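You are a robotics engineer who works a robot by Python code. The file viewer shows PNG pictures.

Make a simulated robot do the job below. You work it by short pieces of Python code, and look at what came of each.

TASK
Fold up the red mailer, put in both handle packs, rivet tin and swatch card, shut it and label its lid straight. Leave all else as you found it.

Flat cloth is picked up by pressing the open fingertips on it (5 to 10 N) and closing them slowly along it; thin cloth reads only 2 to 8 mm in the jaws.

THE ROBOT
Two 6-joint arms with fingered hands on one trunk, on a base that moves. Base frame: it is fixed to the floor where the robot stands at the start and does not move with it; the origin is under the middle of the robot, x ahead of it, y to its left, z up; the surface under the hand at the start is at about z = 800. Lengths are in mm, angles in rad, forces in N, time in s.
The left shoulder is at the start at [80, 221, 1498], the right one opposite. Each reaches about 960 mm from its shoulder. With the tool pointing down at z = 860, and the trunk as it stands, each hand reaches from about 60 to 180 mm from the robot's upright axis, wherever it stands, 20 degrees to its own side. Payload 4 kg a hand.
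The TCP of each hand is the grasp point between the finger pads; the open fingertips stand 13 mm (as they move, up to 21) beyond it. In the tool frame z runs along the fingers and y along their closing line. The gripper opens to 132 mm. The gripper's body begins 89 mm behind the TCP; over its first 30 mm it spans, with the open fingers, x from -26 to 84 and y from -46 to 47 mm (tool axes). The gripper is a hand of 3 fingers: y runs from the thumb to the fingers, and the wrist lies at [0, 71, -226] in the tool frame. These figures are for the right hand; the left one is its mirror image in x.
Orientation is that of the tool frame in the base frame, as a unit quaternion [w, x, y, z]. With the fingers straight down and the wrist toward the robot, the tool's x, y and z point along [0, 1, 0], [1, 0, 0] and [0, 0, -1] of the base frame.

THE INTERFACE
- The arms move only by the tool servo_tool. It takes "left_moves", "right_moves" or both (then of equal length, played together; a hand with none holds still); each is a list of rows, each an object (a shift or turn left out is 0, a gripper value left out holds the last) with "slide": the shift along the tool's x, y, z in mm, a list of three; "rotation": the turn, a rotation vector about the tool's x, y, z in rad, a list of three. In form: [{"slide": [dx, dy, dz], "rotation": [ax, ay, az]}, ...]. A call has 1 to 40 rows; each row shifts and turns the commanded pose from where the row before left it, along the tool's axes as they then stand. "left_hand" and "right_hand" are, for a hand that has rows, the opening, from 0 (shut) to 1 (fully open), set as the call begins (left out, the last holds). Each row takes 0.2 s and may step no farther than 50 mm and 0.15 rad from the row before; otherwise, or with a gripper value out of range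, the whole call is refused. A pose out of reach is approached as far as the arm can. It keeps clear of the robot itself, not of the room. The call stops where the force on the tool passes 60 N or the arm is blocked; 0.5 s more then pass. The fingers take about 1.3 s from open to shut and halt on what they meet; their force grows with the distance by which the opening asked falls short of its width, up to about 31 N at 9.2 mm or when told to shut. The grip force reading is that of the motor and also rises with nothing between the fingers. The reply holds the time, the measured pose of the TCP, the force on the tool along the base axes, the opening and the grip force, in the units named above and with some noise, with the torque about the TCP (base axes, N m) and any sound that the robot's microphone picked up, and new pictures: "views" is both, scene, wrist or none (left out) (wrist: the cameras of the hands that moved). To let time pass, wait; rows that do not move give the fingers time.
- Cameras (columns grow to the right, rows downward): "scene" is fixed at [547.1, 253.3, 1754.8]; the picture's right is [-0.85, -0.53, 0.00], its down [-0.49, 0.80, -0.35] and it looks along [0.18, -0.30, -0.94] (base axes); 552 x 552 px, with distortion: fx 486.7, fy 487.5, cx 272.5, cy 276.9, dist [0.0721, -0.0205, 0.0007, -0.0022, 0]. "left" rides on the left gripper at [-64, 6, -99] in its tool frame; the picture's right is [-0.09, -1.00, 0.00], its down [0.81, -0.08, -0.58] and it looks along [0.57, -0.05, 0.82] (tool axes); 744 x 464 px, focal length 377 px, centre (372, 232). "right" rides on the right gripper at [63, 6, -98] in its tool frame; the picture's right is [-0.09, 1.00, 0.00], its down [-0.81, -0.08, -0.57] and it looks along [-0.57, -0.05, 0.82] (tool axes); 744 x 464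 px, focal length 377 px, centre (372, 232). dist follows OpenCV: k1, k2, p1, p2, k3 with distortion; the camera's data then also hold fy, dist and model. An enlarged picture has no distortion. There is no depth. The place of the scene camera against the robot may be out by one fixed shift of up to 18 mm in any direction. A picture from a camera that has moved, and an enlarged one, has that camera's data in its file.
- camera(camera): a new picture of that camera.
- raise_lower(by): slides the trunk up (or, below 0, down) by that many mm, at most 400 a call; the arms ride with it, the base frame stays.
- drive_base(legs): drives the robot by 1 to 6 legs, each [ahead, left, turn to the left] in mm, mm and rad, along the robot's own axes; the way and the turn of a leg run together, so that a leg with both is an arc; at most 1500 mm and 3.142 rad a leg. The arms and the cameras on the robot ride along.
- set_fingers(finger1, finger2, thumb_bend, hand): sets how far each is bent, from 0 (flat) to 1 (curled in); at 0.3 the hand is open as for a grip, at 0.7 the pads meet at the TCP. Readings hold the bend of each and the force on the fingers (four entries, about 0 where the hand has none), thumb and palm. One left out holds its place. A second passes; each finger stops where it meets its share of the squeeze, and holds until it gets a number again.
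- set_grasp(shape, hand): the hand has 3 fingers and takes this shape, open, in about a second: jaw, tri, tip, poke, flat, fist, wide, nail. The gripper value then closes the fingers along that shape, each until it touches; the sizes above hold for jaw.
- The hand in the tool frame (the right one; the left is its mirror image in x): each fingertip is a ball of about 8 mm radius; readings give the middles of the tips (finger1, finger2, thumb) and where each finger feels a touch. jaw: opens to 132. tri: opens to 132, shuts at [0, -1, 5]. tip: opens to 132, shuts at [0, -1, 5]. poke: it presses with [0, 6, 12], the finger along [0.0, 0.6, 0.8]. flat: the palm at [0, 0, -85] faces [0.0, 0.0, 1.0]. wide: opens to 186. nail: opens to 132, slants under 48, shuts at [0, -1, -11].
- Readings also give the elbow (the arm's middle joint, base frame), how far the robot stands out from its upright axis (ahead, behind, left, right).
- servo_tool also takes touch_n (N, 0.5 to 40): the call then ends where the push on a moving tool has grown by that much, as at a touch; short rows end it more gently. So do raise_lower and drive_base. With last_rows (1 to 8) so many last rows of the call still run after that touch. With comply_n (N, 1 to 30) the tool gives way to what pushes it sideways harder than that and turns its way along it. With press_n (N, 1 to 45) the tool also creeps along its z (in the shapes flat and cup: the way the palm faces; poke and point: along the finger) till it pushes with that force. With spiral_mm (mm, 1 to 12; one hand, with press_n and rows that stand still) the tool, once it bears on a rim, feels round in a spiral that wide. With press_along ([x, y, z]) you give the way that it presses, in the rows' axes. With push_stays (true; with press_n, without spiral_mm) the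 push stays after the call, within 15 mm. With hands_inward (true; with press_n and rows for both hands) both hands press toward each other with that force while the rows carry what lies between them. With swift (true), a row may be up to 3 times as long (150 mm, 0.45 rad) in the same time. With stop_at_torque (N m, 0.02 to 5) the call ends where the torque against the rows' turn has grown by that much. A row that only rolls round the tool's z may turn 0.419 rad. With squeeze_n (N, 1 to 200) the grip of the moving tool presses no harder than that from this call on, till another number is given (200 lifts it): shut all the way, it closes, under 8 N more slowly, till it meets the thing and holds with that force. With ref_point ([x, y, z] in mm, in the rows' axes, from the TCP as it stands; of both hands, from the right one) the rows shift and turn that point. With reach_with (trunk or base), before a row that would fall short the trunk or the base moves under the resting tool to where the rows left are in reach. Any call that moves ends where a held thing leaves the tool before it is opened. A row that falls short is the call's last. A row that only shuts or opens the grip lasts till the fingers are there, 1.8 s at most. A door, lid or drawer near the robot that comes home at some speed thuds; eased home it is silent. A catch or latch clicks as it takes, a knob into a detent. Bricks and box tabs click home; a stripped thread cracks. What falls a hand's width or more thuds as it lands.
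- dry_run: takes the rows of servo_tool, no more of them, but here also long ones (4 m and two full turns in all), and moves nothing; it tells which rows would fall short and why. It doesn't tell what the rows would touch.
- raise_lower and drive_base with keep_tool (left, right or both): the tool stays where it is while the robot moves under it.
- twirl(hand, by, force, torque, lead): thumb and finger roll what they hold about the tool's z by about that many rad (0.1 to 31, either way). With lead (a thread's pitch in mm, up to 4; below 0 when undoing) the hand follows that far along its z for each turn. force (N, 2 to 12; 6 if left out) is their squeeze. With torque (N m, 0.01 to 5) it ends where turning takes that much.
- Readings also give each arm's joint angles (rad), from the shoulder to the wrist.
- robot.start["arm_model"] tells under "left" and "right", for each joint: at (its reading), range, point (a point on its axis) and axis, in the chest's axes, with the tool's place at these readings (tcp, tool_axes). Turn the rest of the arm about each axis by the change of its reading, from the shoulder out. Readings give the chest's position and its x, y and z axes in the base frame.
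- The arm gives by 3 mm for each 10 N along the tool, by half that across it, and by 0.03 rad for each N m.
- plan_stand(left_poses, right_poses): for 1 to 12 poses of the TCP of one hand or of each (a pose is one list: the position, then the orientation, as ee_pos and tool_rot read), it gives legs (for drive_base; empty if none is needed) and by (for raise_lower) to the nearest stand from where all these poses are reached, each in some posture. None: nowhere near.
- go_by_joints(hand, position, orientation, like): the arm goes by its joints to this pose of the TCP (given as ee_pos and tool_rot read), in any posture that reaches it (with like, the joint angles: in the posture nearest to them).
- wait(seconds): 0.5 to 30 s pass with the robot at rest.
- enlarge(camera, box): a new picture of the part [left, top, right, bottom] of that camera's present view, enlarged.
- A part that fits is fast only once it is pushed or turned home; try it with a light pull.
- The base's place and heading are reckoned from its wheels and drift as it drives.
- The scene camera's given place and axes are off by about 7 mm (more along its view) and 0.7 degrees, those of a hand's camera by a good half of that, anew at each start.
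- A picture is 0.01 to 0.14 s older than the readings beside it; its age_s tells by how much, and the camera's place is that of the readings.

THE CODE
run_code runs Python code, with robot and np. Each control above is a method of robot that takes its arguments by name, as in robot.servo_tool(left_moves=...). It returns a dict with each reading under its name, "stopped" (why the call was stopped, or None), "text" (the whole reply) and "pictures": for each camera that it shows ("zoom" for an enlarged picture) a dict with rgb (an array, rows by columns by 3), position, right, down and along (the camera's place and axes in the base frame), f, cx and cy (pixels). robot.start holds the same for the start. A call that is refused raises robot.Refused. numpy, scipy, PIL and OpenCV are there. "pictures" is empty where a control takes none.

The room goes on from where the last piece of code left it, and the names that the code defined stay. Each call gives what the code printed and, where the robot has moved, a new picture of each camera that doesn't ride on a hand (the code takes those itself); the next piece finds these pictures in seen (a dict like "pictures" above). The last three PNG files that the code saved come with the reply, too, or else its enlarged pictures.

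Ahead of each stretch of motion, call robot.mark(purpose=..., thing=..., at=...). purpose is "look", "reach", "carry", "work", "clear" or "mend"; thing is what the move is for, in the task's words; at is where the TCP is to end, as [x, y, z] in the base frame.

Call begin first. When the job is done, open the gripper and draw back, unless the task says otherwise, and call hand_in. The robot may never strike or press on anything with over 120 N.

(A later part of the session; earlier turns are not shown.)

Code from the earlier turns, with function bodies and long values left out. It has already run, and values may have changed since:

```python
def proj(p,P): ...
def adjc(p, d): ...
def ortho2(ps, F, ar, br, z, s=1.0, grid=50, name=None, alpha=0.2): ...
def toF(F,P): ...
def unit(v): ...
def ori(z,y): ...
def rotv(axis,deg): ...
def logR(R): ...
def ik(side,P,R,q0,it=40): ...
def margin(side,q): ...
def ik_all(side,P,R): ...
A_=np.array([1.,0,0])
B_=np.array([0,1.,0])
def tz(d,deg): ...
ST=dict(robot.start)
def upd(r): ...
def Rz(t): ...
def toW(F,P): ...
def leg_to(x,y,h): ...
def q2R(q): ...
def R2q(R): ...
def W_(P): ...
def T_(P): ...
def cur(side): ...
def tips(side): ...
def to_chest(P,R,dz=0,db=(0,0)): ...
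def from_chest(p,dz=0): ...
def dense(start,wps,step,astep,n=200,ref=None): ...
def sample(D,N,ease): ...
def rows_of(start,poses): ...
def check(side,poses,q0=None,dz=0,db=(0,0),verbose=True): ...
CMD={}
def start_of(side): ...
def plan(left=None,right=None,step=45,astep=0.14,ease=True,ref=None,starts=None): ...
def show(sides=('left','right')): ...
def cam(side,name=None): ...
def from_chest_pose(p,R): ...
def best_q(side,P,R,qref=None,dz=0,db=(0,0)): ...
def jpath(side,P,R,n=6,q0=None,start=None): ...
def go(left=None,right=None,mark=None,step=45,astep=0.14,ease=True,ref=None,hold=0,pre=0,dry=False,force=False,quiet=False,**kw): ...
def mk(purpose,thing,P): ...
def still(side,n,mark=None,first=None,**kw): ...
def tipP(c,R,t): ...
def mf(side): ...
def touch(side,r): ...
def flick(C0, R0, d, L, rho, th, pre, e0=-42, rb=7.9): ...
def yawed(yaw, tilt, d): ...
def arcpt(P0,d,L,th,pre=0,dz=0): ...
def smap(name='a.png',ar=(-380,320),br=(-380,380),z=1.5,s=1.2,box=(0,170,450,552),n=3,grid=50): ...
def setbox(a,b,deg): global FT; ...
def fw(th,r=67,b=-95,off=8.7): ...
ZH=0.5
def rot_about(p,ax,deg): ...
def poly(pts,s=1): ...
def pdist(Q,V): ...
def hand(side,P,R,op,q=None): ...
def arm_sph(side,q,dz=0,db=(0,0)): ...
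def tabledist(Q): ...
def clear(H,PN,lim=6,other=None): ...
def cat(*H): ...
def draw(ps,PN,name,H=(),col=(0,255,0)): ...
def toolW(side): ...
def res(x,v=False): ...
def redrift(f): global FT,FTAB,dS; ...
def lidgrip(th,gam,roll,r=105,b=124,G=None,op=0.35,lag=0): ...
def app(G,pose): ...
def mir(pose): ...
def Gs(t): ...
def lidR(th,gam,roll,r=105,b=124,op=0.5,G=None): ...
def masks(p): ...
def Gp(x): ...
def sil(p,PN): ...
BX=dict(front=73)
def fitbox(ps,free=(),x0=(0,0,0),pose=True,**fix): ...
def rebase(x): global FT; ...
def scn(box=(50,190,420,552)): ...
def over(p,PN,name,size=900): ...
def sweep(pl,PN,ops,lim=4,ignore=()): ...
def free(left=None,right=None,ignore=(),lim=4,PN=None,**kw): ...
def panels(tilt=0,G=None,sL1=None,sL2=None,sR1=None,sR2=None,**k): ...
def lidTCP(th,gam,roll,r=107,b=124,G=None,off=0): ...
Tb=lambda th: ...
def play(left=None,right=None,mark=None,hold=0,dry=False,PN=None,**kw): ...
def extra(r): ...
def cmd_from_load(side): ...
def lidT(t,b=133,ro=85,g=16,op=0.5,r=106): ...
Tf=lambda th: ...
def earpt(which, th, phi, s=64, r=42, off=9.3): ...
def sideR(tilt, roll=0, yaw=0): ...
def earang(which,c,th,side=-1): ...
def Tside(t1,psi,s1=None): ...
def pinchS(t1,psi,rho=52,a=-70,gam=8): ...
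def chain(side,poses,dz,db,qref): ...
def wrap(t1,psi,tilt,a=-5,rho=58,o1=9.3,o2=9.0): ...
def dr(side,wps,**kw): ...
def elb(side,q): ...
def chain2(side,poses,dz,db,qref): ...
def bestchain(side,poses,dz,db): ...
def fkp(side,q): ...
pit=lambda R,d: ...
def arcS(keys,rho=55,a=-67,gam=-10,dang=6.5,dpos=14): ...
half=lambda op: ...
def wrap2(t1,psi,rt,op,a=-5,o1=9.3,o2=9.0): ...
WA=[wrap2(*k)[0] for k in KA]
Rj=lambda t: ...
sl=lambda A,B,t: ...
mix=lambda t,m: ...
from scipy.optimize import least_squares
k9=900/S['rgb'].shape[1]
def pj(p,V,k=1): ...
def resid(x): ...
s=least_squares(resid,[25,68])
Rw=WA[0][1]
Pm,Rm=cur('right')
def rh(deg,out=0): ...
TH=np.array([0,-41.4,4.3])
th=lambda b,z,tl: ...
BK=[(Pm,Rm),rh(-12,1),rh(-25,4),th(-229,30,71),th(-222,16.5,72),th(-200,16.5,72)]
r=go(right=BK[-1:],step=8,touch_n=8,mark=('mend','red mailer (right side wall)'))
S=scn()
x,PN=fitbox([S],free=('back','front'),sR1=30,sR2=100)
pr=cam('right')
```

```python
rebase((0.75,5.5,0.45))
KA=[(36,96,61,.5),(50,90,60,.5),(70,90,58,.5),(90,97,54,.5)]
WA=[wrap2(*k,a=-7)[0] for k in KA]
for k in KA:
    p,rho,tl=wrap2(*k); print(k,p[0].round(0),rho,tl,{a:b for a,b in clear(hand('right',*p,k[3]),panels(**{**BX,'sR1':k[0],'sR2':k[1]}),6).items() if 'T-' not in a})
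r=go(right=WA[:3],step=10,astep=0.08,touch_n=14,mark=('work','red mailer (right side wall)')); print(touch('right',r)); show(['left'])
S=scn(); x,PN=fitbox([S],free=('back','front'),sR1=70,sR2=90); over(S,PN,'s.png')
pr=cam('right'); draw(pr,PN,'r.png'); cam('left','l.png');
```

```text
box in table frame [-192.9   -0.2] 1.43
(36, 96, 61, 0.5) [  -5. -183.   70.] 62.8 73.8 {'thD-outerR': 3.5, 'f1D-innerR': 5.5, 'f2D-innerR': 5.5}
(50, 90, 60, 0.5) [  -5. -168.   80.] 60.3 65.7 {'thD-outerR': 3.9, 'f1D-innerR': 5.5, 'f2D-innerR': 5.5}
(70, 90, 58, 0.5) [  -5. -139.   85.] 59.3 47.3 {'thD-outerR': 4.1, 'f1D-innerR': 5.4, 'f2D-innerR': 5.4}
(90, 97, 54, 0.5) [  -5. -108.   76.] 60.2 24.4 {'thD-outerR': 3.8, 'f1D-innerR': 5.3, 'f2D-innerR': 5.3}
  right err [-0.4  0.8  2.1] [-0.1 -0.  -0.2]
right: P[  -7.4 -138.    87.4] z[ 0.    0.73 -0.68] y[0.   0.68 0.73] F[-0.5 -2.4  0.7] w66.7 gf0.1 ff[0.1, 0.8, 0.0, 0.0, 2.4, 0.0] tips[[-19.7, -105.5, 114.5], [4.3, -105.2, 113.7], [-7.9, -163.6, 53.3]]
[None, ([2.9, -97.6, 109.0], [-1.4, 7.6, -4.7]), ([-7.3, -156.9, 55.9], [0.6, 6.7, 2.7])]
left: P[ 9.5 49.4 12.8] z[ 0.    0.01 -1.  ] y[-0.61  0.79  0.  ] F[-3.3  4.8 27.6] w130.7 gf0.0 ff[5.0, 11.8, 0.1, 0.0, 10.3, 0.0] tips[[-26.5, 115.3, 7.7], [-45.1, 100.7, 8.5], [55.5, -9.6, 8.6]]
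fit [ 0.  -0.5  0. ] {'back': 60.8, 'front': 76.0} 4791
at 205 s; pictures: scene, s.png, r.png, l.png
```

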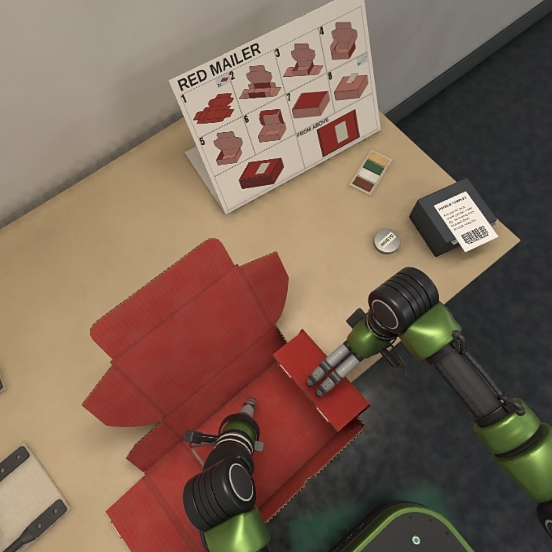

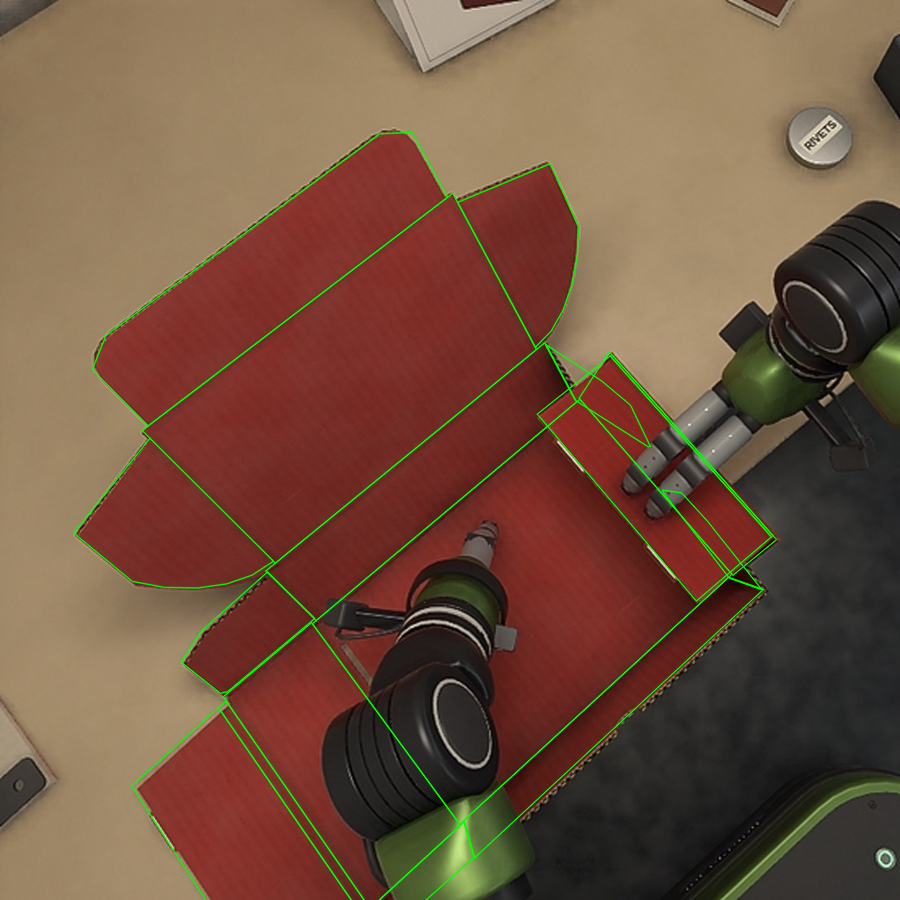

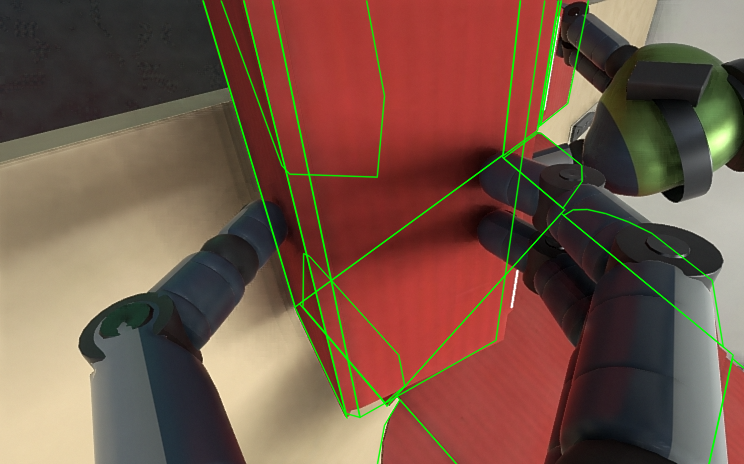

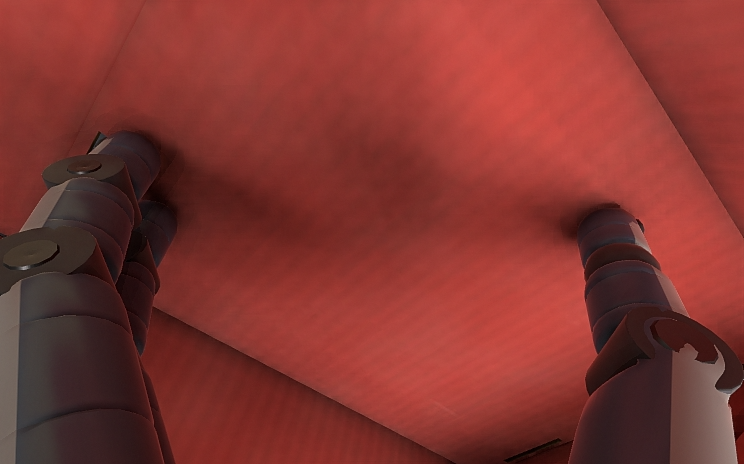

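```python
Z=scn((250,300,340,390)); over(Z,{k:v for k,v in panels(**{**BX,'sR1':70,'sR2':90,'eBR':95}).items() if k in('earBR','innerR','back')},'z.png')
Z2=scn((300,370,390,460)); over(Z2,{k:v for k,v in panels(**{**BX,'sR1':70,'sR2':90}).items() if k in('earFR','innerR','front')},'z2.png')
```

```text
at 205 s; pictures: z.png, z2.png
```

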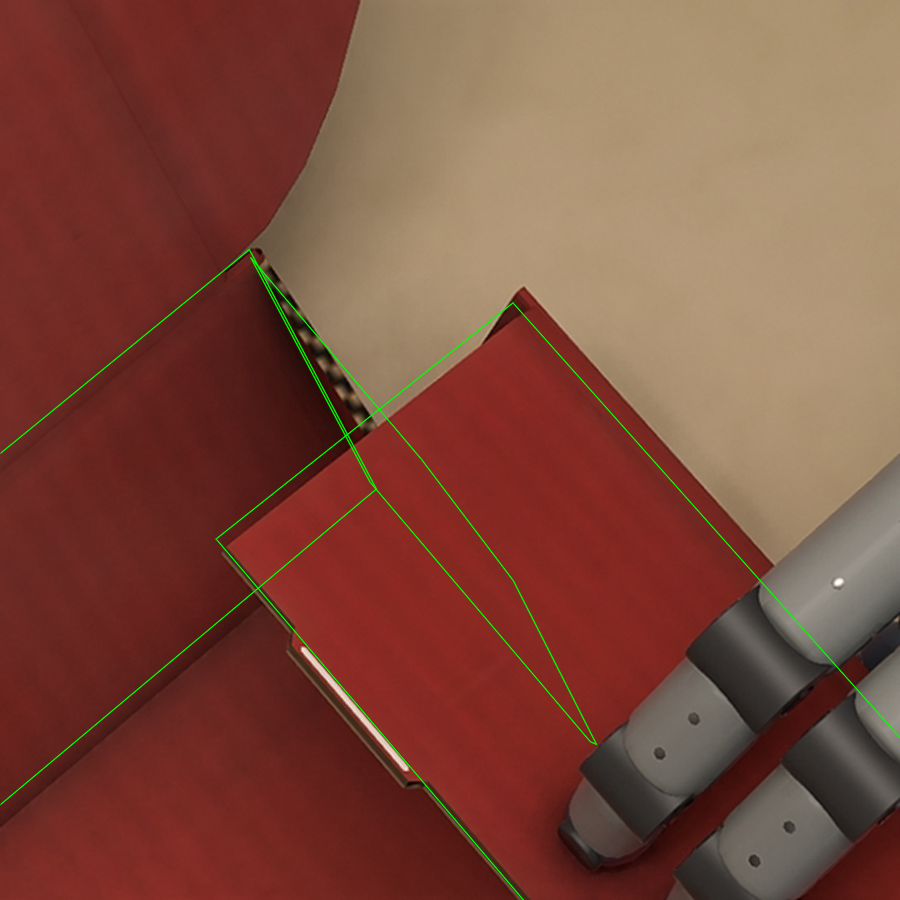

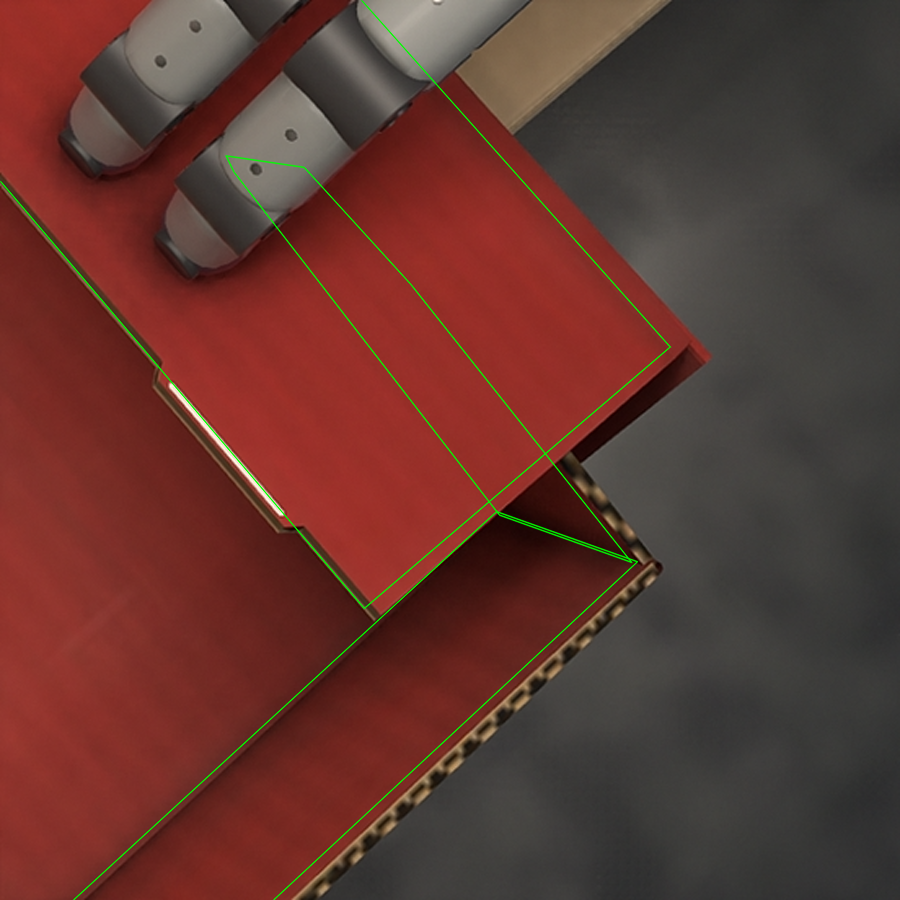

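```python
KA=[(76,103,49,.5),(83,115,41,.5),(89,124,33,.5)]
WA=[wrap2(*k,a=-7)[0] for k in KA]
for k in KA:
    p,rho,tl=wrap2(*k); print(k,p[0].round(0),rho,tl,{a:b for a,b in clear(hand('right',*p,k[3]),panels(**{**BX,'sR1':k[0],'sR2':k[1]}),6,other=hand('left',*cur('left'),1.0)).items() if 'T-' not in a})
r=go(right=WA,step=10,astep=0.08,touch_n=14,mark=('work','red mailer (right side wall)')); print(touch('right',r)); show(['left'])
S=scn(); x,PN=fitbox([S],free=('back','front'),sR1=89,sR2=124,back=80,front=85,eBR=90); over(S,PN,'s.png')
pr=cam('right'); draw(pr,PN,'r.png')
```

```text
(76, 103, 49, 0.5) [  -5. -126.   74.] 61.0 37.0 {'thD-outerR': 3.7, 'f1D-innerR': 5.2, 'f2D-innerR': 5.2}
(83, 115, 41, 0.5) [  -5. -113.   61.] 66.1 24.6 {'thD-outerR': 3.3, 'f1D-innerR': 5.0, 'f2D-innerR': 5.0}
(89, 124, 33, 0.5) [  -5. -106.   48.] 72.4 14.5 {'thD-outerR': 2.9, 'f1D-innerR': 4.7, 'f2D-innerR': 4.7}
  right err [ 0.9 -6.4 24.9] [15.9 -0.5  0.5]
 >> ["stopped in row 7 (right hand): the force on the tool changed by as much as was asked; the commanded pose now lies on the row's line, as far along as the tool got"]
right: P[  -6.1 -112.3   72.9] z[ 0.    0.5  -0.86] y[-0.01  0.86  0.5 ] F[-0.2  4.   8. ] w65.0 gf0.2 ff[4.8, 4.7, 0.0, 0.0, 0.0, 0.0] tips[[-18.1, -75.4, 88.7], [6.0, -74.9, 89.2], [-5.8, -146.8, 48.2]]
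[([-20.7, -69.9, 81.4], [-2.6, 5.5, -7.3]), ([2.1, -70.3, 80.6], [-3.8, 4.5, -8.6]), None]
left: P[ 9.5 49.3 13.1] z[-0.    0.01 -1.  ] y[-0.61  0.79  0.01] F[ 0.3  2.7 26.1] w132.0 gf0.1 ff[3.3, 14.5, 0.0, 0.0, 8.5, 0.0] tips[[-26.5, 115.2, 8.2], [-45.4, 99.0, 7.3], [55.5, -9.7, 8.7]]
fit [ 6.   -2.75  1.2 ] {'back': 79.6, 'front': 79.8} 5445
at 207 s; pictures: scene, s.png, r.png
```

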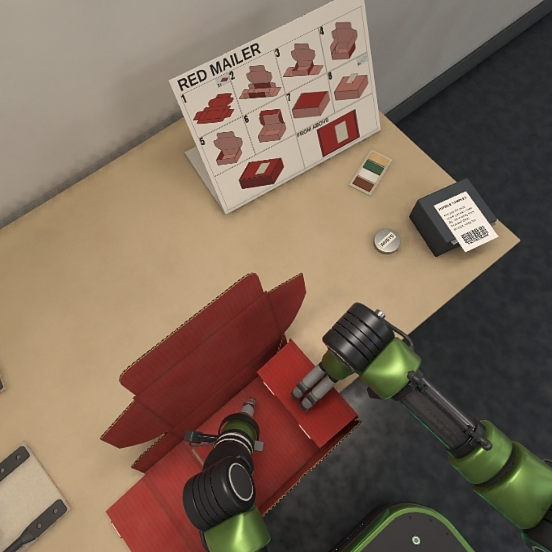

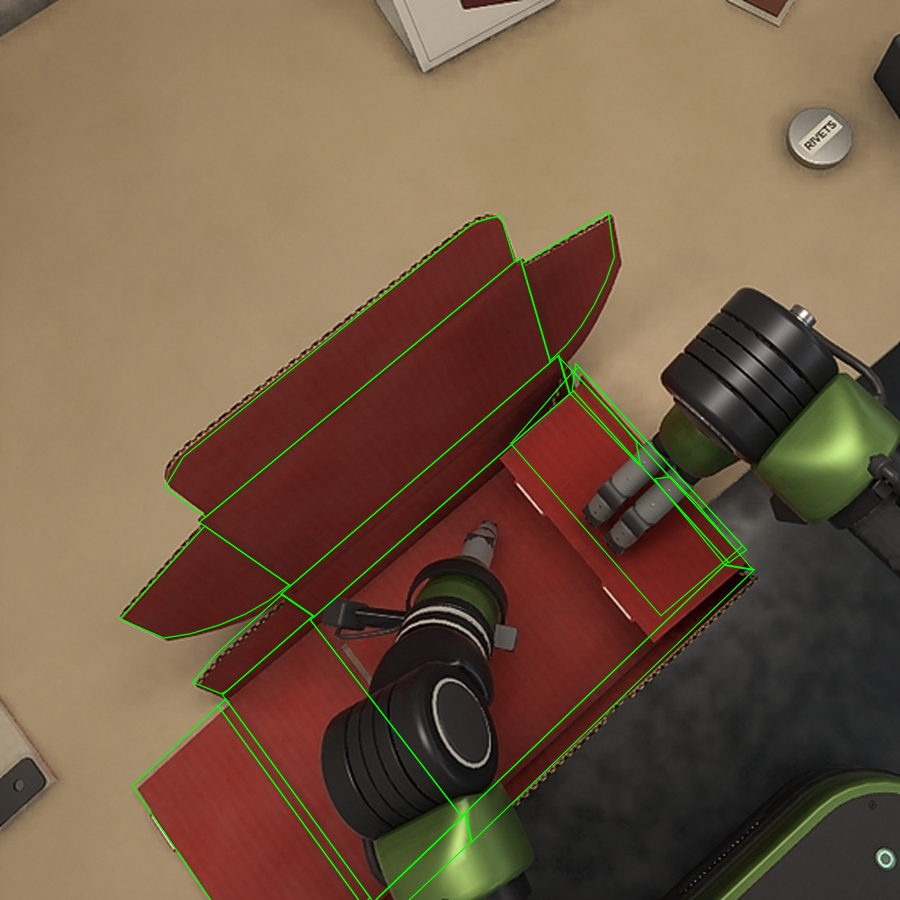

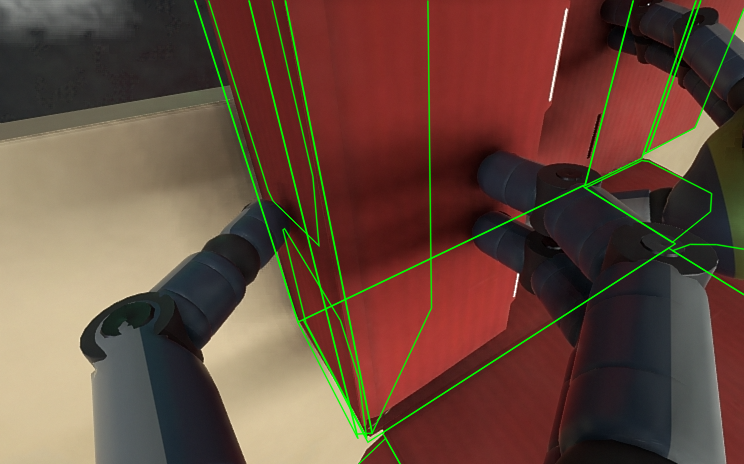

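```python
def ptfit(obs,free,x0=(0,0,0),pose=True,**fix):
    # obs: (pic,k,panel,vertex index,(u,v))
    base={**BX,**fix}
    def mkP(x):
        d=dict(base); d.update(zip(free,x[3:])); return panels(G=Gp(x[:3] if pose else x0),**d)
    def rs(x):
        PN=mkP(x); return np.r_[np.concatenate([(pj(p,[PN[n][i]],k)[0]-uv)/k*(1 if len(o)==5 else 1) for o in obs for (p,k,n,i,uv) in [o]]),0.05*(x[:3]-x0)]
    s=least_squares(rs,np.r_[x0,[base.get(f,0) for f in free]]); print('ptfit',s.x[:3].round(1),dict(zip(free,s.x[3:].round(1).tolist())),s.fun[:-3].round(1)); return s.x,mkP(s.x)
PN=panels(**{**BX,'sR1':90,'sR2':97,'back':82,'front':82,'eBR':100})
print({k:v.round(0).tolist() for k,v in PN.items() if k in('innerR','outerR','earBR','earFR')})
Z=scn((245,310,325,390)); over(Z,{k:v for k,v in PN.items() if k in('earBR','innerR','back')},'z.png')
Z2=scn((295,385,375,465)); over(Z2,{k:v for k,v in PN.items() if k in('earFR','innerR','front')},'z2.png')
draw(pr,{k:v for k,v in PN.items() if k in('innerR','outerR','back')},'r.png')
```

```text
{'earFR': [[-90.0, -131.0, 3.0], [-10.0, -132.0, 15.0], [-7.0, -132.0, 19.0], [-15.0, -132.0, 75.0], [-41.0, -132.0, 83.0], [-101.0, -131.0, 79.0]], 'earBR': [[90.0, -131.0, 3.0], [11.0, -117.0, 15.0], [8.0, -116.0, 19.0], [16.0, -116.0, 75.0], [42.0, -121.0, 83.0], [101.0, -131.0, 79.0]], 'outerR': [[-91.0, -135.0, 0.0], [91.0, -135.0, 0.0], [91.0, -135.0, 82.0], [-91.0, -135.0, 82.0]], 'innerR': [[-87.0, -130.0, 87.0], [87.0, -130.0, 87.0], [84.0, -51.0, 78.0], [-84.0, -51.0, 78.0]]}
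at 207 s; pictures: z.png, z2.png, r.png
```

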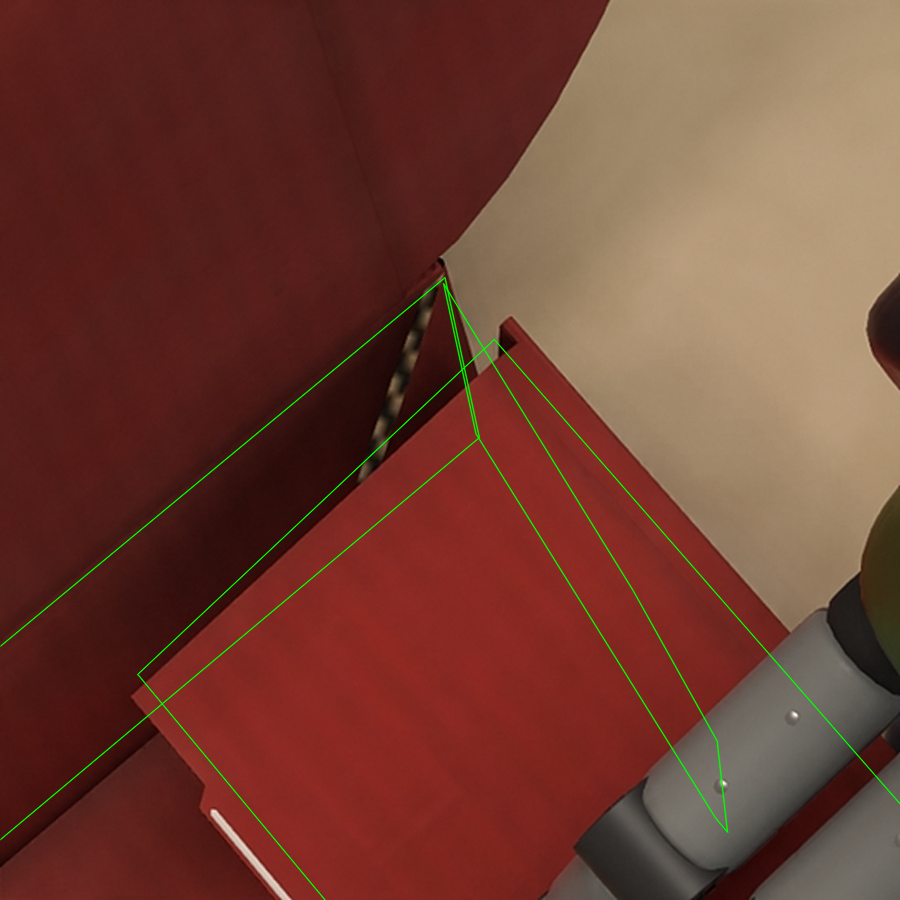

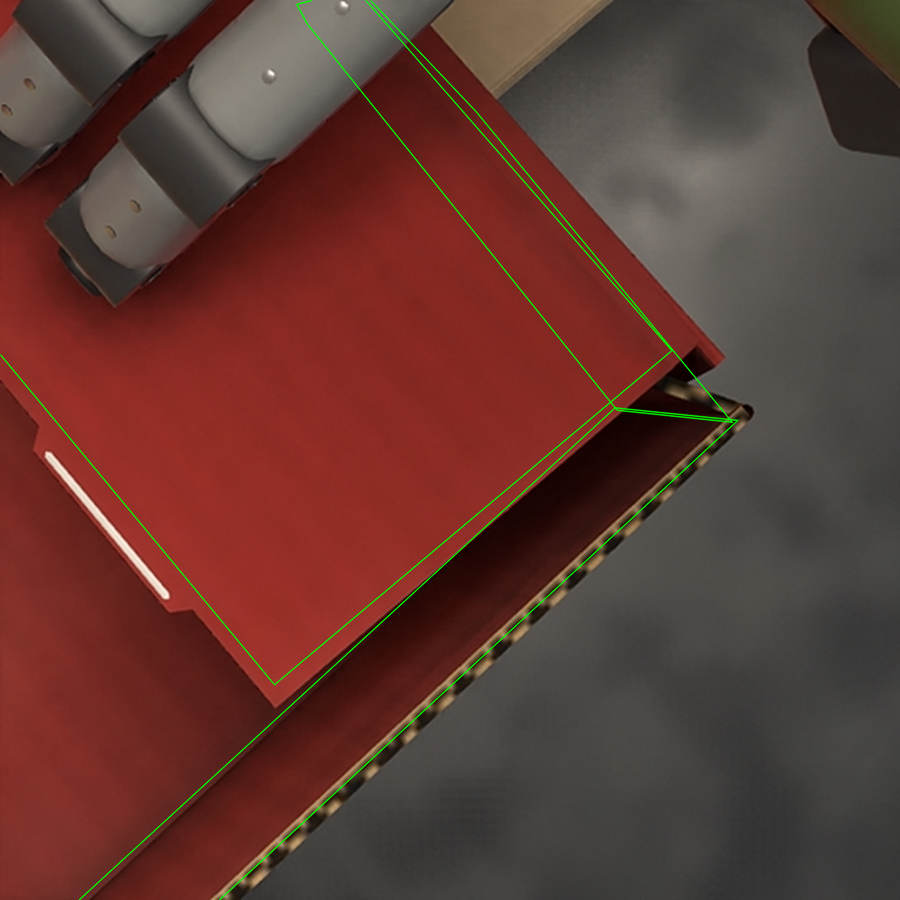

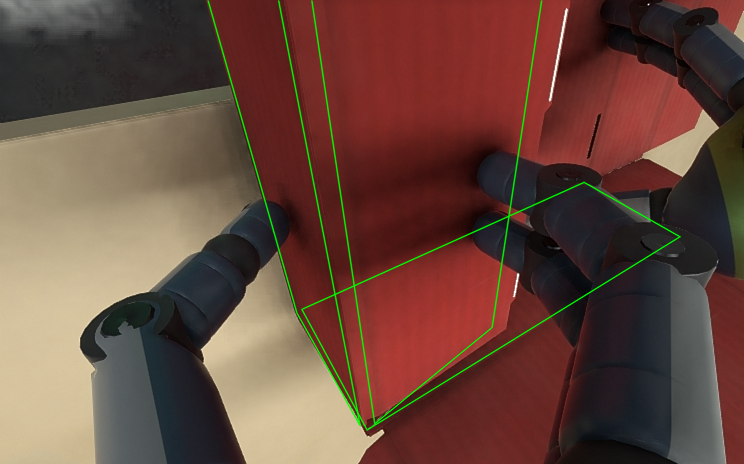

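```python
BX.update(sR1=88,sR2=98,eBR=145,eFR=120,back=80,front=80)
x,PN=fitbox([S],free=('back','front','lid')); over(S,PN,'s.png')
kz=900/Z.get('rgb').shape[1]
obs=[(Z,kz,'outerR',2,(511,319)),(Z2,kz,'outerR',3,(721,358)),(Z,kz,'innerR',2,(135,696)),(Z2,kz,'innerR',3,(277,703)),(Z,kz,'back',1,(441,263)),(Z2,kz,'front',0,(748,410)),(S,k9,'innerL',2,(135,787)),(S,k9,'tuck',2,(480,214)),(S,k9,'flapL',6,(121,618))]
x,PN=ptfit(obs,('sR1','sR2','back','front'))
print({k:v.round(0).tolist() for k,v in PN.items() if k in('earBL','flapL')})
show()
```

```text
fit [ 4.   -1.75  1.05] {'back': 80.0, 'front': 80.8, 'lid': 0.2} 5181
ptfit [-2.7 -2.   0.2] {'sR1': 92.0, 'sR2': 94.9, 'back': 78.1, 'front': 83.6} [-3.6  2.  -2.5  4.3  3.9 -3.2  3.  -1.4 -0.8 -3.   0.3 -0.2  0.2  1.  -2.1  6.3  0.3 -1.3]
{'earBL': [[88.0, 129.0, 3.0], [87.0, 210.0, 3.0], [88.0, 214.0, 7.0], [100.0, 214.0, 62.0], [102.0, 189.0, 74.0], [103.0, 129.0, 78.0]], 'flapL': [[104.0, 121.0, 83.0], [105.0, 138.0, 86.0], [107.0, 154.0, 95.0], [110.0, 169.0, 111.0], [114.0, 183.0, 133.0], [118.0, 193.0, 156.0], [131.0, 193.0, 222.0], [136.0, 121.0, 246.0]]}
left: P[ 9.5 49.3 13.1] z[-0.    0.01 -1.  ] y[-0.61  0.79  0.01] F[ 0.3  2.7 26.1] w132.0 gf0.1 ff[3.3, 14.5, 0.0, 0.0, 8.5, 0.0] tips[[-26.5, 115.2, 8.2], [-45.4, 99.0, 7.3], [55.5, -9.7, 8.7]]
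right: P[  -6.1 -112.3   72.9] z[ 0.    0.5  -0.86] y[-0.01  0.86  0.5 ] F[-0.2  4.   8. ] w65.0 gf0.2 ff[4.8, 4.7, 0.0, 0.0, 0.0, 0.0] tips[[-18.1, -75.4, 88.7], [6.0, -74.9, 89.2], [-5.8, -146.8, 48.2]]
at 207 s; pictures: s.png
```

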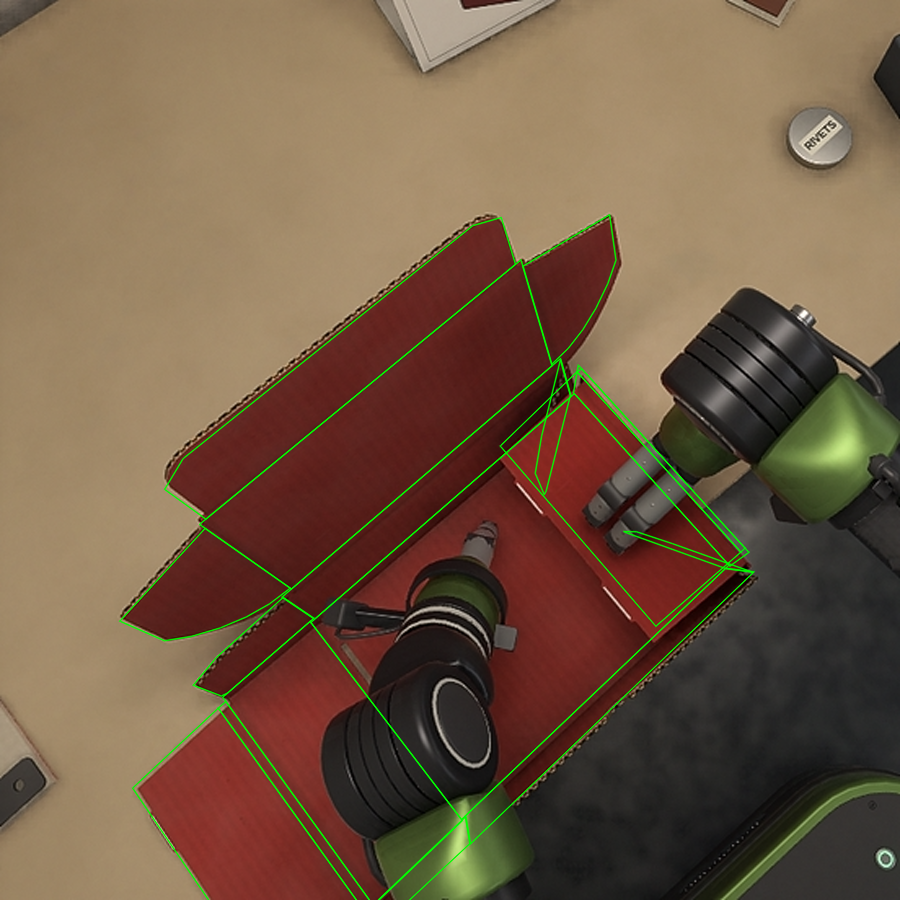

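```python
x,PN=fitbox([S],free=('back','front','lid'),pose=False)
BX.update(back=float(x[3]),lid=float(x[5]),front=81,sR1=90,sR2=96)
def earL(which,th,phi,s,r,off): return earpt(which,th,phi,s,r,off)*[1,-1,1]
def HL(psi,fw,lean):  # tool down, y at psi, tilted toward +a by fw, top leaning to +b by lean
    return rotv(-A_,lean)@yawed(psi,fw,A_)
def hookL(th,phi,psi,fw,lean,s=66,r=50,op=0.5,gap=0):
    R=HL(psi,fw,lean); h=half(op); n=unit(earL('B',th,phi,s,r,20)-earL('B',th,phi,s,r,0))
    fs=[np.array([x_,h,4.5]) for x_ in(12,-12)]; f=min(fs,key=lambda f:(R@f)@n)
    return tipP(earL('B',th,phi,s,r,9.3+gap),R,f)
ql=np.array(ST['left_joint angles']); HR=hand('right',*cur('right'),0.5)
for psi in(20,40,55):
  for fw in(15,30):
    for lean in(20,35):
        p=hookL(BX['back'],0,psi,fw,lean); c=clear(hand('left',*p,0.5),panels(**BX),8,other=HR)
        print(psi,fw,lean,p[0].round(0),p[1][:,2].round(2),c,chain2('left',[p],0,(0,0),ql)[1::6] if best_q('left',*p) is not None else None)
```

```text
fit [0. 0. 0.] {'back': 79.2, 'front': 84.1, 'lid': 0.2} 4960
20 15 20 [ 74. 172.  52.] [ 0.26 -0.33 -0.91] {'f1M-earBL': 6.2, 'f1D-earBL': 3.9, 'f1T-earBL': 6.0, 'f2M-earBL': 0.7, 'f2D-earBL': -2.1, 'f2T-earBL': -0.0} (0.1, [0.1, 0.6, 0.8, 0.5, -1.9, 0.2])
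20 15 35 [ 74. 174.  59.] [ 0.26 -0.55 -0.79] {'f1D-earBL': 4.0, 'f1T-earBL': 5.1, 'f2M-earBL': 0.1, 'f2D-earBL': -1.8, 'f2T-earBL': -0.0} (0.12, [0.2, 0.7, 0.5, 0.7, -1.9, -0.0])
20 30 20 [ 76. 169.  44.] [ 0.5  -0.3  -0.81] {'f1M-earBL': 1.9, 'f1D-earBL': -1.5, 'f1T-earBL': 4.7, 'f2M-earBL': -2.3, 'f2D-earBL': -7.7, 'f2T-earBL': -0.1} (0.27, [0.1, 0.4, 1.1, 0.6, -1.7, 0.2])
20 30 35 [ 76. 169.  51.] [ 0.5  -0.5  -0.71] {'f1M-earBL': 5.1, 'f1D-earBL': -0.8, 'f1T-earBL': 3.8, 'f2M-earBL': -3.5, 'f2D-earBL': -7.8, 'f2T-earBL': -0.1} (0.25, [0.2, 0.5, 1.0, 0.8, -1.8, 0.1])
40 15 20 [ 84. 163.  58.] [ 0.26 -0.33 -0.91] {'f2M-earBL': -0.2, 'f2D-earBL': -3.4, 'f2T-earBL': -0.0, 'cam-flapL': -2.2} (0.18, [0.2, 0.6, 0.8, 0.7, -1.8, 0.5])
40 15 35 [ 84. 167.  67.] [ 0.26 -0.55 -0.79] {'f2M-earBL': -1.5, 'f2D-earBL': -3.1, 'f2T-earBL': -0.0, 'cam-flapL': -1.1} (0.18, [0.2, 0.8, 0.4, 0.9, -1.8, 0.3])
40 30 20 [ 86. 161.  53.] [ 0.5  -0.3  -0.81] {'f1M-earBL': 6.0, 'f1D-earBL': 3.9, 'f2M-earBL': -2.6, 'f2D-earBL': -8.9, 'f2T-earBL': -0.1} (0.34, [0.2, 0.4, 1.1, 0.8, -1.7, 0.5])
40 30 35 [ 86. 163.  62.] [ 0.5  -0.5  -0.71] {'f1D-earBL': 5.2, 'f2M-earBL': -4.7, 'f2D-earBL': -8.9, 'f2T-earBL': -0.1} (0.3, [0.2, 0.5, 0.9, 1.0, -1.7, 0.3])
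55 15 20 [ 94. 159.  62.] [ 0.26 -0.33 -0.91] {'f2M-earBL': -1.3, 'f2D-earBL': -5.0, 'f2T-earBL': -0.0, 'cam-flapL': -20.6} (0.27, [0.2, 0.6, 0.8, 0.9, -1.7, 0.7])
55 15 35 [ 94. 164.  72.] [ 0.26 -0.55 -0.79] {'f2M-earBL': -2.9, 'f2D-earBL': -4.6, 'f2T-earBL': -0.0, 'cam-flapL': -13.1} (0.25, [0.2, 0.8, 0.4, 1.1, -1.8, 0.5])
55 30 20 [ 94. 158.  59.] [ 0.5  -0.3  -0.81] {'f1D-earBL': 7.2, 'f2M-earBL': -2.9, 'f2D-earBL': -10.2, 'f2T-earBL': -0.1} (0.43, [0.2, 0.4, 1.1, 0.9, -1.6, 0.7])
55 30 35 [ 94. 162.  69.] [ 0.5  -0.5  -0.71] {'f2M-earBL': -5.0, 'f2D-earBL': -10.1, 'f2T-earBL': -0.1} (0.37, [0.3, 0.5, 0.9, 1.1, -1.6, 0.5])
at 207 s; pictures: none, as the robot has not moved
```

```python
tb=BX['back']; OPL=0.4
KL=[(0,35,22,20,68,50),(25,45,24,16,66,50),(55,68,27,9,64,50),(90,90,30,0,62,50),(125,92,32,0,62,52),(160,92,32,0,62,52)]
WL=[hookL(tb,k[0],k[1],k[2],k[3],k[4],k[5],OPL) for k in KL]
H0=hookL(tb,0,35,22,20,68,50,OPL,gap=12); H1=(H0[0]+np.array([-4,8,48]),H0[1])
for k,p in zip(KL,WL): print(k,p[0].round(0),clear(hand('left',*p,OPL),panels(**{**BX,'eBL':k[0]}),8,other=HR))
print('H0',H0[0].round(0),clear(hand('left',*H0,OPL),panels(**BX),12),'H1',clear(hand('left',*H1,OPL),panels(**BX),12))
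cmd_from_load('left'); P0,Rl=CMD['left']
TL=[(cur('left')[0]+np.array([-2,2,28]),cur('left')[1]),(np.array([8,85,80.]),HL(100,10,4)),(np.array([45,150,112.]),HL(55,20,16)),H1,H0]
pl=plan(left=TL); print(len(pl['left'][1]),sweep(pl,panels(**BX),{'left':1.0},8),sweep(pl,panels(**BX),{'left':OPL},8))
pl=go(left=TL+WL,dry=True)
def pinchEarL(th,phi,s=48,r=56,fw=30):
    c=earL('B',th,phi,s,r,0); n=unit(earL('B',th,phi,s,r,20)-c); z0=Tb(th)[:3,:3]@Tb(90)[:3,:3].T@tz(A_,fw); R=ori(z0-n*(z0@n),n); return tipP(c,R,(0,0,4.8))
for a_ in[(tb,84),(87,88)]:
    p=pinchEarL(*a_); print(p[0].round(0),p[1][:,2].round(2),clear(hand('left',*p,0.02),panels(**{**BX,'back':a_[0],'eBL':a_[1]}),12,other=HR),chain2('left',[p],0,(0,0),ql))
```

```text
(0, 35, 22, 20, 68, 50) [ 87. 170.  54.] {'f1D-earBL': 7.4, 'f2M-earBL': 0.2, 'f2D-earBL': -3.4, 'f2T-earBL': 0.1}
(25, 45, 24, 16, 66, 50) [ 64. 163.  60.] {'f1D-earBL': 5.8, 'f1T-earBL': 6.0, 'f2M-earBL': 2.2, 'f2D-earBL': -0.1, 'f2T-earBL': 0.2}
(55, 68, 27, 9, 64, 50) [ 50. 140.  67.] {'f1D-earBL': 5.1, 'f1T-earBL': 4.2, 'f2M-earBL': 5.4, 'f2D-earBL': 1.2, 'f2T-earBL': 0.2}
(90, 90, 30, 0, 62, 50) [ 47. 106.  71.] {'f1D-earBL': 2.5, 'f1T-earBL': 0.2, 'f2D-earBL': 2.5, 'f2T-earBL': 0.2}
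(125, 92, 32, 0, 62, 52) [33. 68. 60.] {'f1D-earBL': 4.1, 'f1T-earBL': 0.2}
(160, 92, 32, 0, 62, 52) [59. 41. 55.] {'f1D-earBL': 4.1, 'f1T-earBL': 0.3}
H0 [ 99. 170.  52.] {'f2M-earBL': 7.3, 'f2D-earBL': 7.9, 'cam-flapL': 0.7} H1 {'f1P-flapL': 10.8, 'f1M-flapL': 9.5}
15 {'l:cam-flapL': (0.7, 15)} {'l:f1D-flapL': (6.8, 12), 'l:f1T-flapL': (6.2, 12), 'l:f2D-earBL': (7.8, 14), 'l:cam-flapL': (0.7, 15), 'l:f2M-earBL': (7.3, 15)}
 left: n=23 ik err 0.1 margin 0.11 jump 0.25 q_end [-0.2   0.19  0.    1.42  0.67 -1.02  1.44]
DRY ['every row is in reach']
[ 52. 136.  69.] [ 0.32 -0.05 -0.94] {'f1D-earBL': 3.7, 'f1T-earBL': 0.2, 'f2D-earBL': 3.7, 'f2T-earBL': 0.2, 'thD-earBL': 3.7, 'thT-earBL': 0.2} (0.0, 0.53, 'dq', 0, 'elb', 317, [222.0, 227.0, -346.0], [0.0, 0.3, 1.4, 0.8, -1.5, 1.3], [0.0, 0.3, 1.4, 0.8, -1.5, 1.3])
[ 43. 133.  63.] [ 0.45 -0.02 -0.89] {'f1D-earBL': 3.7, 'f1T-earBL': 0.2, 'f2D-earBL': 3.7, 'f2T-earBL': 0.2, 'thD-earBL': 3.7, 'thT-earBL': 0.2} (0.0, 0.7, 'dq', 0, 'elb', 285, [179.0, 223.0, -362.0], [0.0, 0.2, 1.5, 0.7, -1.3, 1.3], [0.0, 0.2, 1.5, 0.7, -1.3, 1.3])
at 207 s; pictures: scene
```

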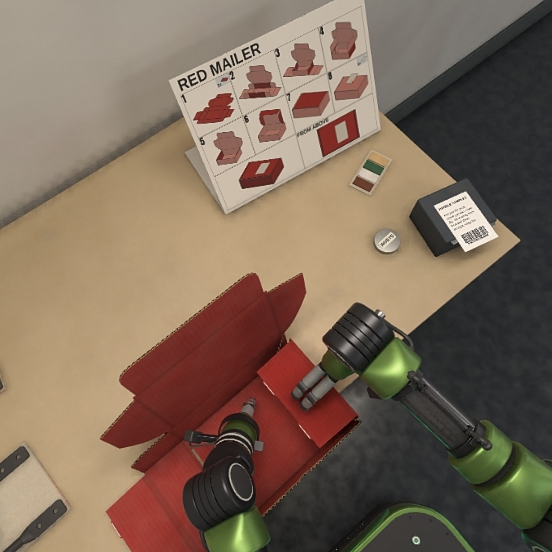

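```python
KL=[(0,22,25,22,68,50),(25,38,26,17,66,50),(55,65,28,9,64,50),(90,90,30,0,62,50),(125,92,32,0,62,52),(160,92,32,0,62,52)]
WL=[hookL(tb,k[0],k[1],k[2],k[3],k[4],k[5],OPL) for k in KL]
H0=hookL(tb,0,22,25,22,70,51,OPL,gap=14); H1=(H0[0]+np.array([-5,14,48]),H0[1])
TL=[(cur('left')[0]+np.array([-2,2,28]),cur('left')[1]),(np.array([6,95,82.]),HL(98,10,4)),(np.array([38,168,110.]),HL(48,22,17)),H1,H0]
pl=plan(left=TL); c=sweep(pl,panels(**BX),{'left':OPL},8); print(len(pl['left'][1]),c, clear(hand('left',*H0,OPL),panels(**BX),14))
pl=go(left=TL+WL,dry=True)
assert all(v[0]>4 for v in c.values())
Rr=cur('right')[1]
r=still('right',2,mark=('work','red mailer (hold it down)'),press_n=12,press_along=[float(v) for v in Rr.T@np.array([0,0.1,-1.])],push_stays=True)
go(left=TL[:1],step=28,ease=False,mark=('clear','red mailer (base)'),quiet=True)
free(left=TL[1:],left_hand=OPL,lim=4,mark=('reach','red mailer (left back ear)')); show(['right'])
S=scn(); x,PN=fitbox([S],free=('back',)); over(S,panels(**BX),'s.png')
pl_=cam('left'); draw(pl_,panels(**BX),'l.png')
```

```text
17 {} {'f2M-earBL': 9.6, 'f2D-earBL': 10.1}
 left: n=26 ik err 0.0 margin 0.06 jump 0.18 q_end [-0.2   0.19  0.    1.42  0.67 -1.02  1.44]
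DRY ['every row is in reach']
right: P[  -6.  -112.4   72.6] z[ 0.01  0.51 -0.86] y[-0.01  0.86  0.51] F[-0.3  3.6 10.4] w65.0 gf0.0 ff[6.3, 4.5, 0.0, 0.1, 0.0, 0.0] tips[[-18.0, -75.5, 88.5], [5.8, -75.0, 88.2], [-5.9, -146.9, 47.9]]
  left err [-2.7 -0.1 -5. ] [-0.8 -0.3 -0.3]
left: P[ 93.1 175.9  43.3] z[ 0.42 -0.35 -0.83] y[0.84 0.49 0.22] F[ 0.5 -0.4  0.7] w52.5 gf0.1 ff[0.1, 0.0, 0.0, 0.0, 0.0, 0.0] tips[[128.1, 181.5, 52.0], [119.2, 200.2, 40.5], [65.9, 157.6, 32.3]]
right: P[  -4.7 -113.1   71.4] z[ 0.01  0.51 -0.86] y[-0.01  0.86  0.51] F[-1.4  1.1 12.7] w65.7 gf0.0 ff[6.0, 5.9, 0.1, 0.0, 0.0, 0.0] tips[[-17.6, -76.3, 87.3], [6.9, -74.5, 87.7], [-4.6, -147.6, 46.6]]
fit [-12.   -1.    0.6] {'back': 79.2} 4379
at 214 s; pictures: scene, s.png, l.png
```

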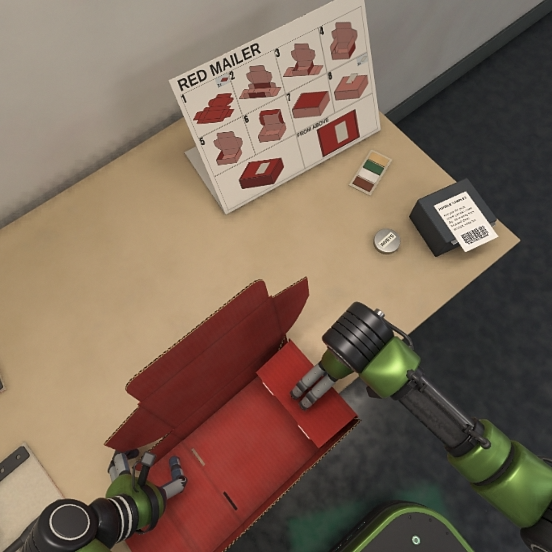

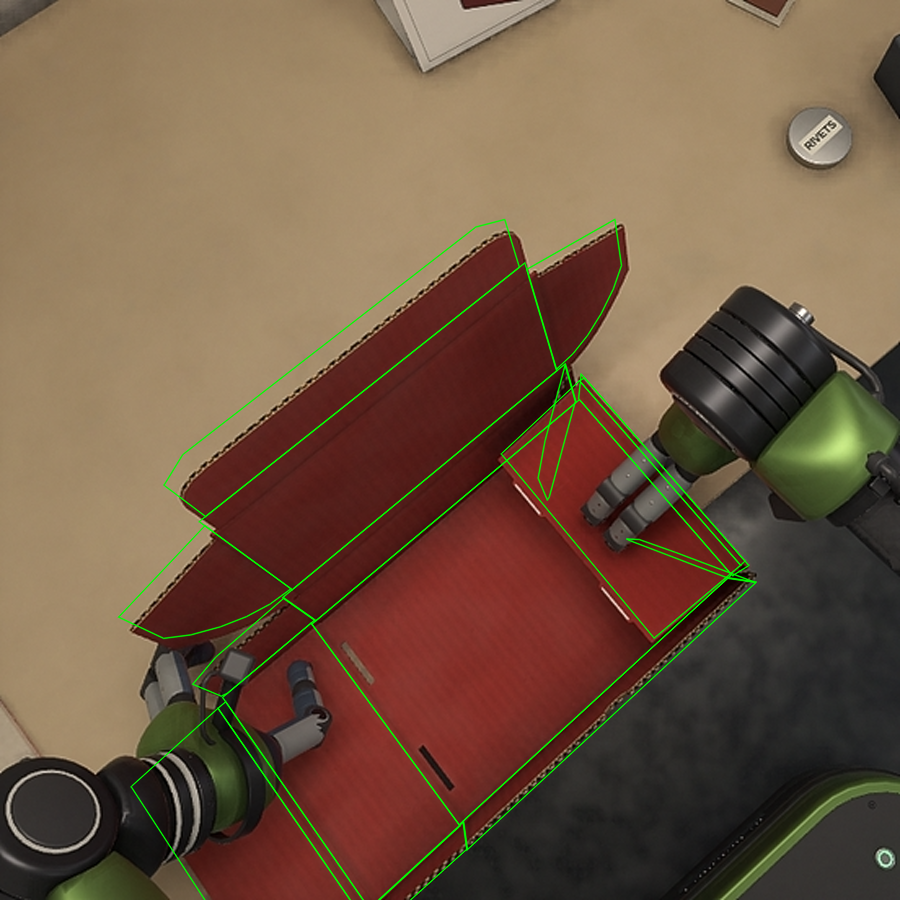

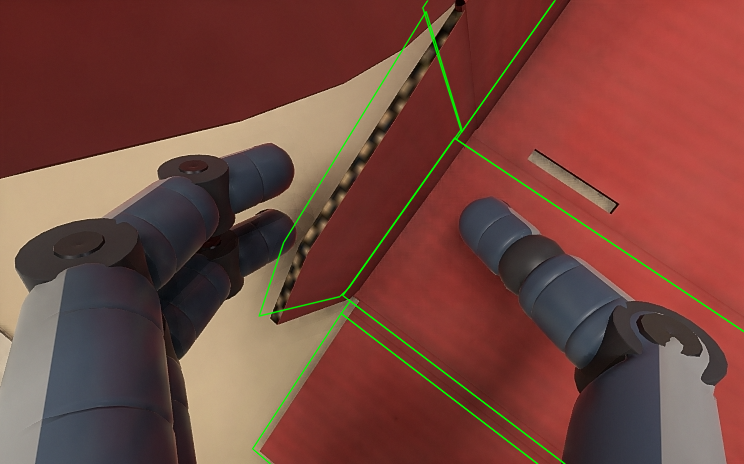

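```python
obs=[(pl_,1,'earBL',5,(459,6)),(pl_,1,'earBL',3,(275,321)),(pl_,1,'innerL',1,(356,319)),(pl_,1,'innerL',2,(261,458)),(pl_,1,'outerL',2,(361,301)),(pl_,1,'outerL',1,(472,139))]
x,PN=ptfit(obs,('back',)); draw(pl_,PN,'l.png')
x2,PN2=fitbox([S],free=('back',),x0=x[:3],pose=False,back=x[3]); over(S,PN2,'s.png')
```

```text
ptfit [-7.8 -2.6 -0.3] {'back': 77.9} [-3.5  5.8  4.5 -3.1  0.6 -2.2  4.7 -5.8 -2.6 -2.3  0.8  1.8]
fit [-7.76 -2.59 -0.31] {'back': 80.2} 4499
at 214 s; pictures: l.png, s.png
```

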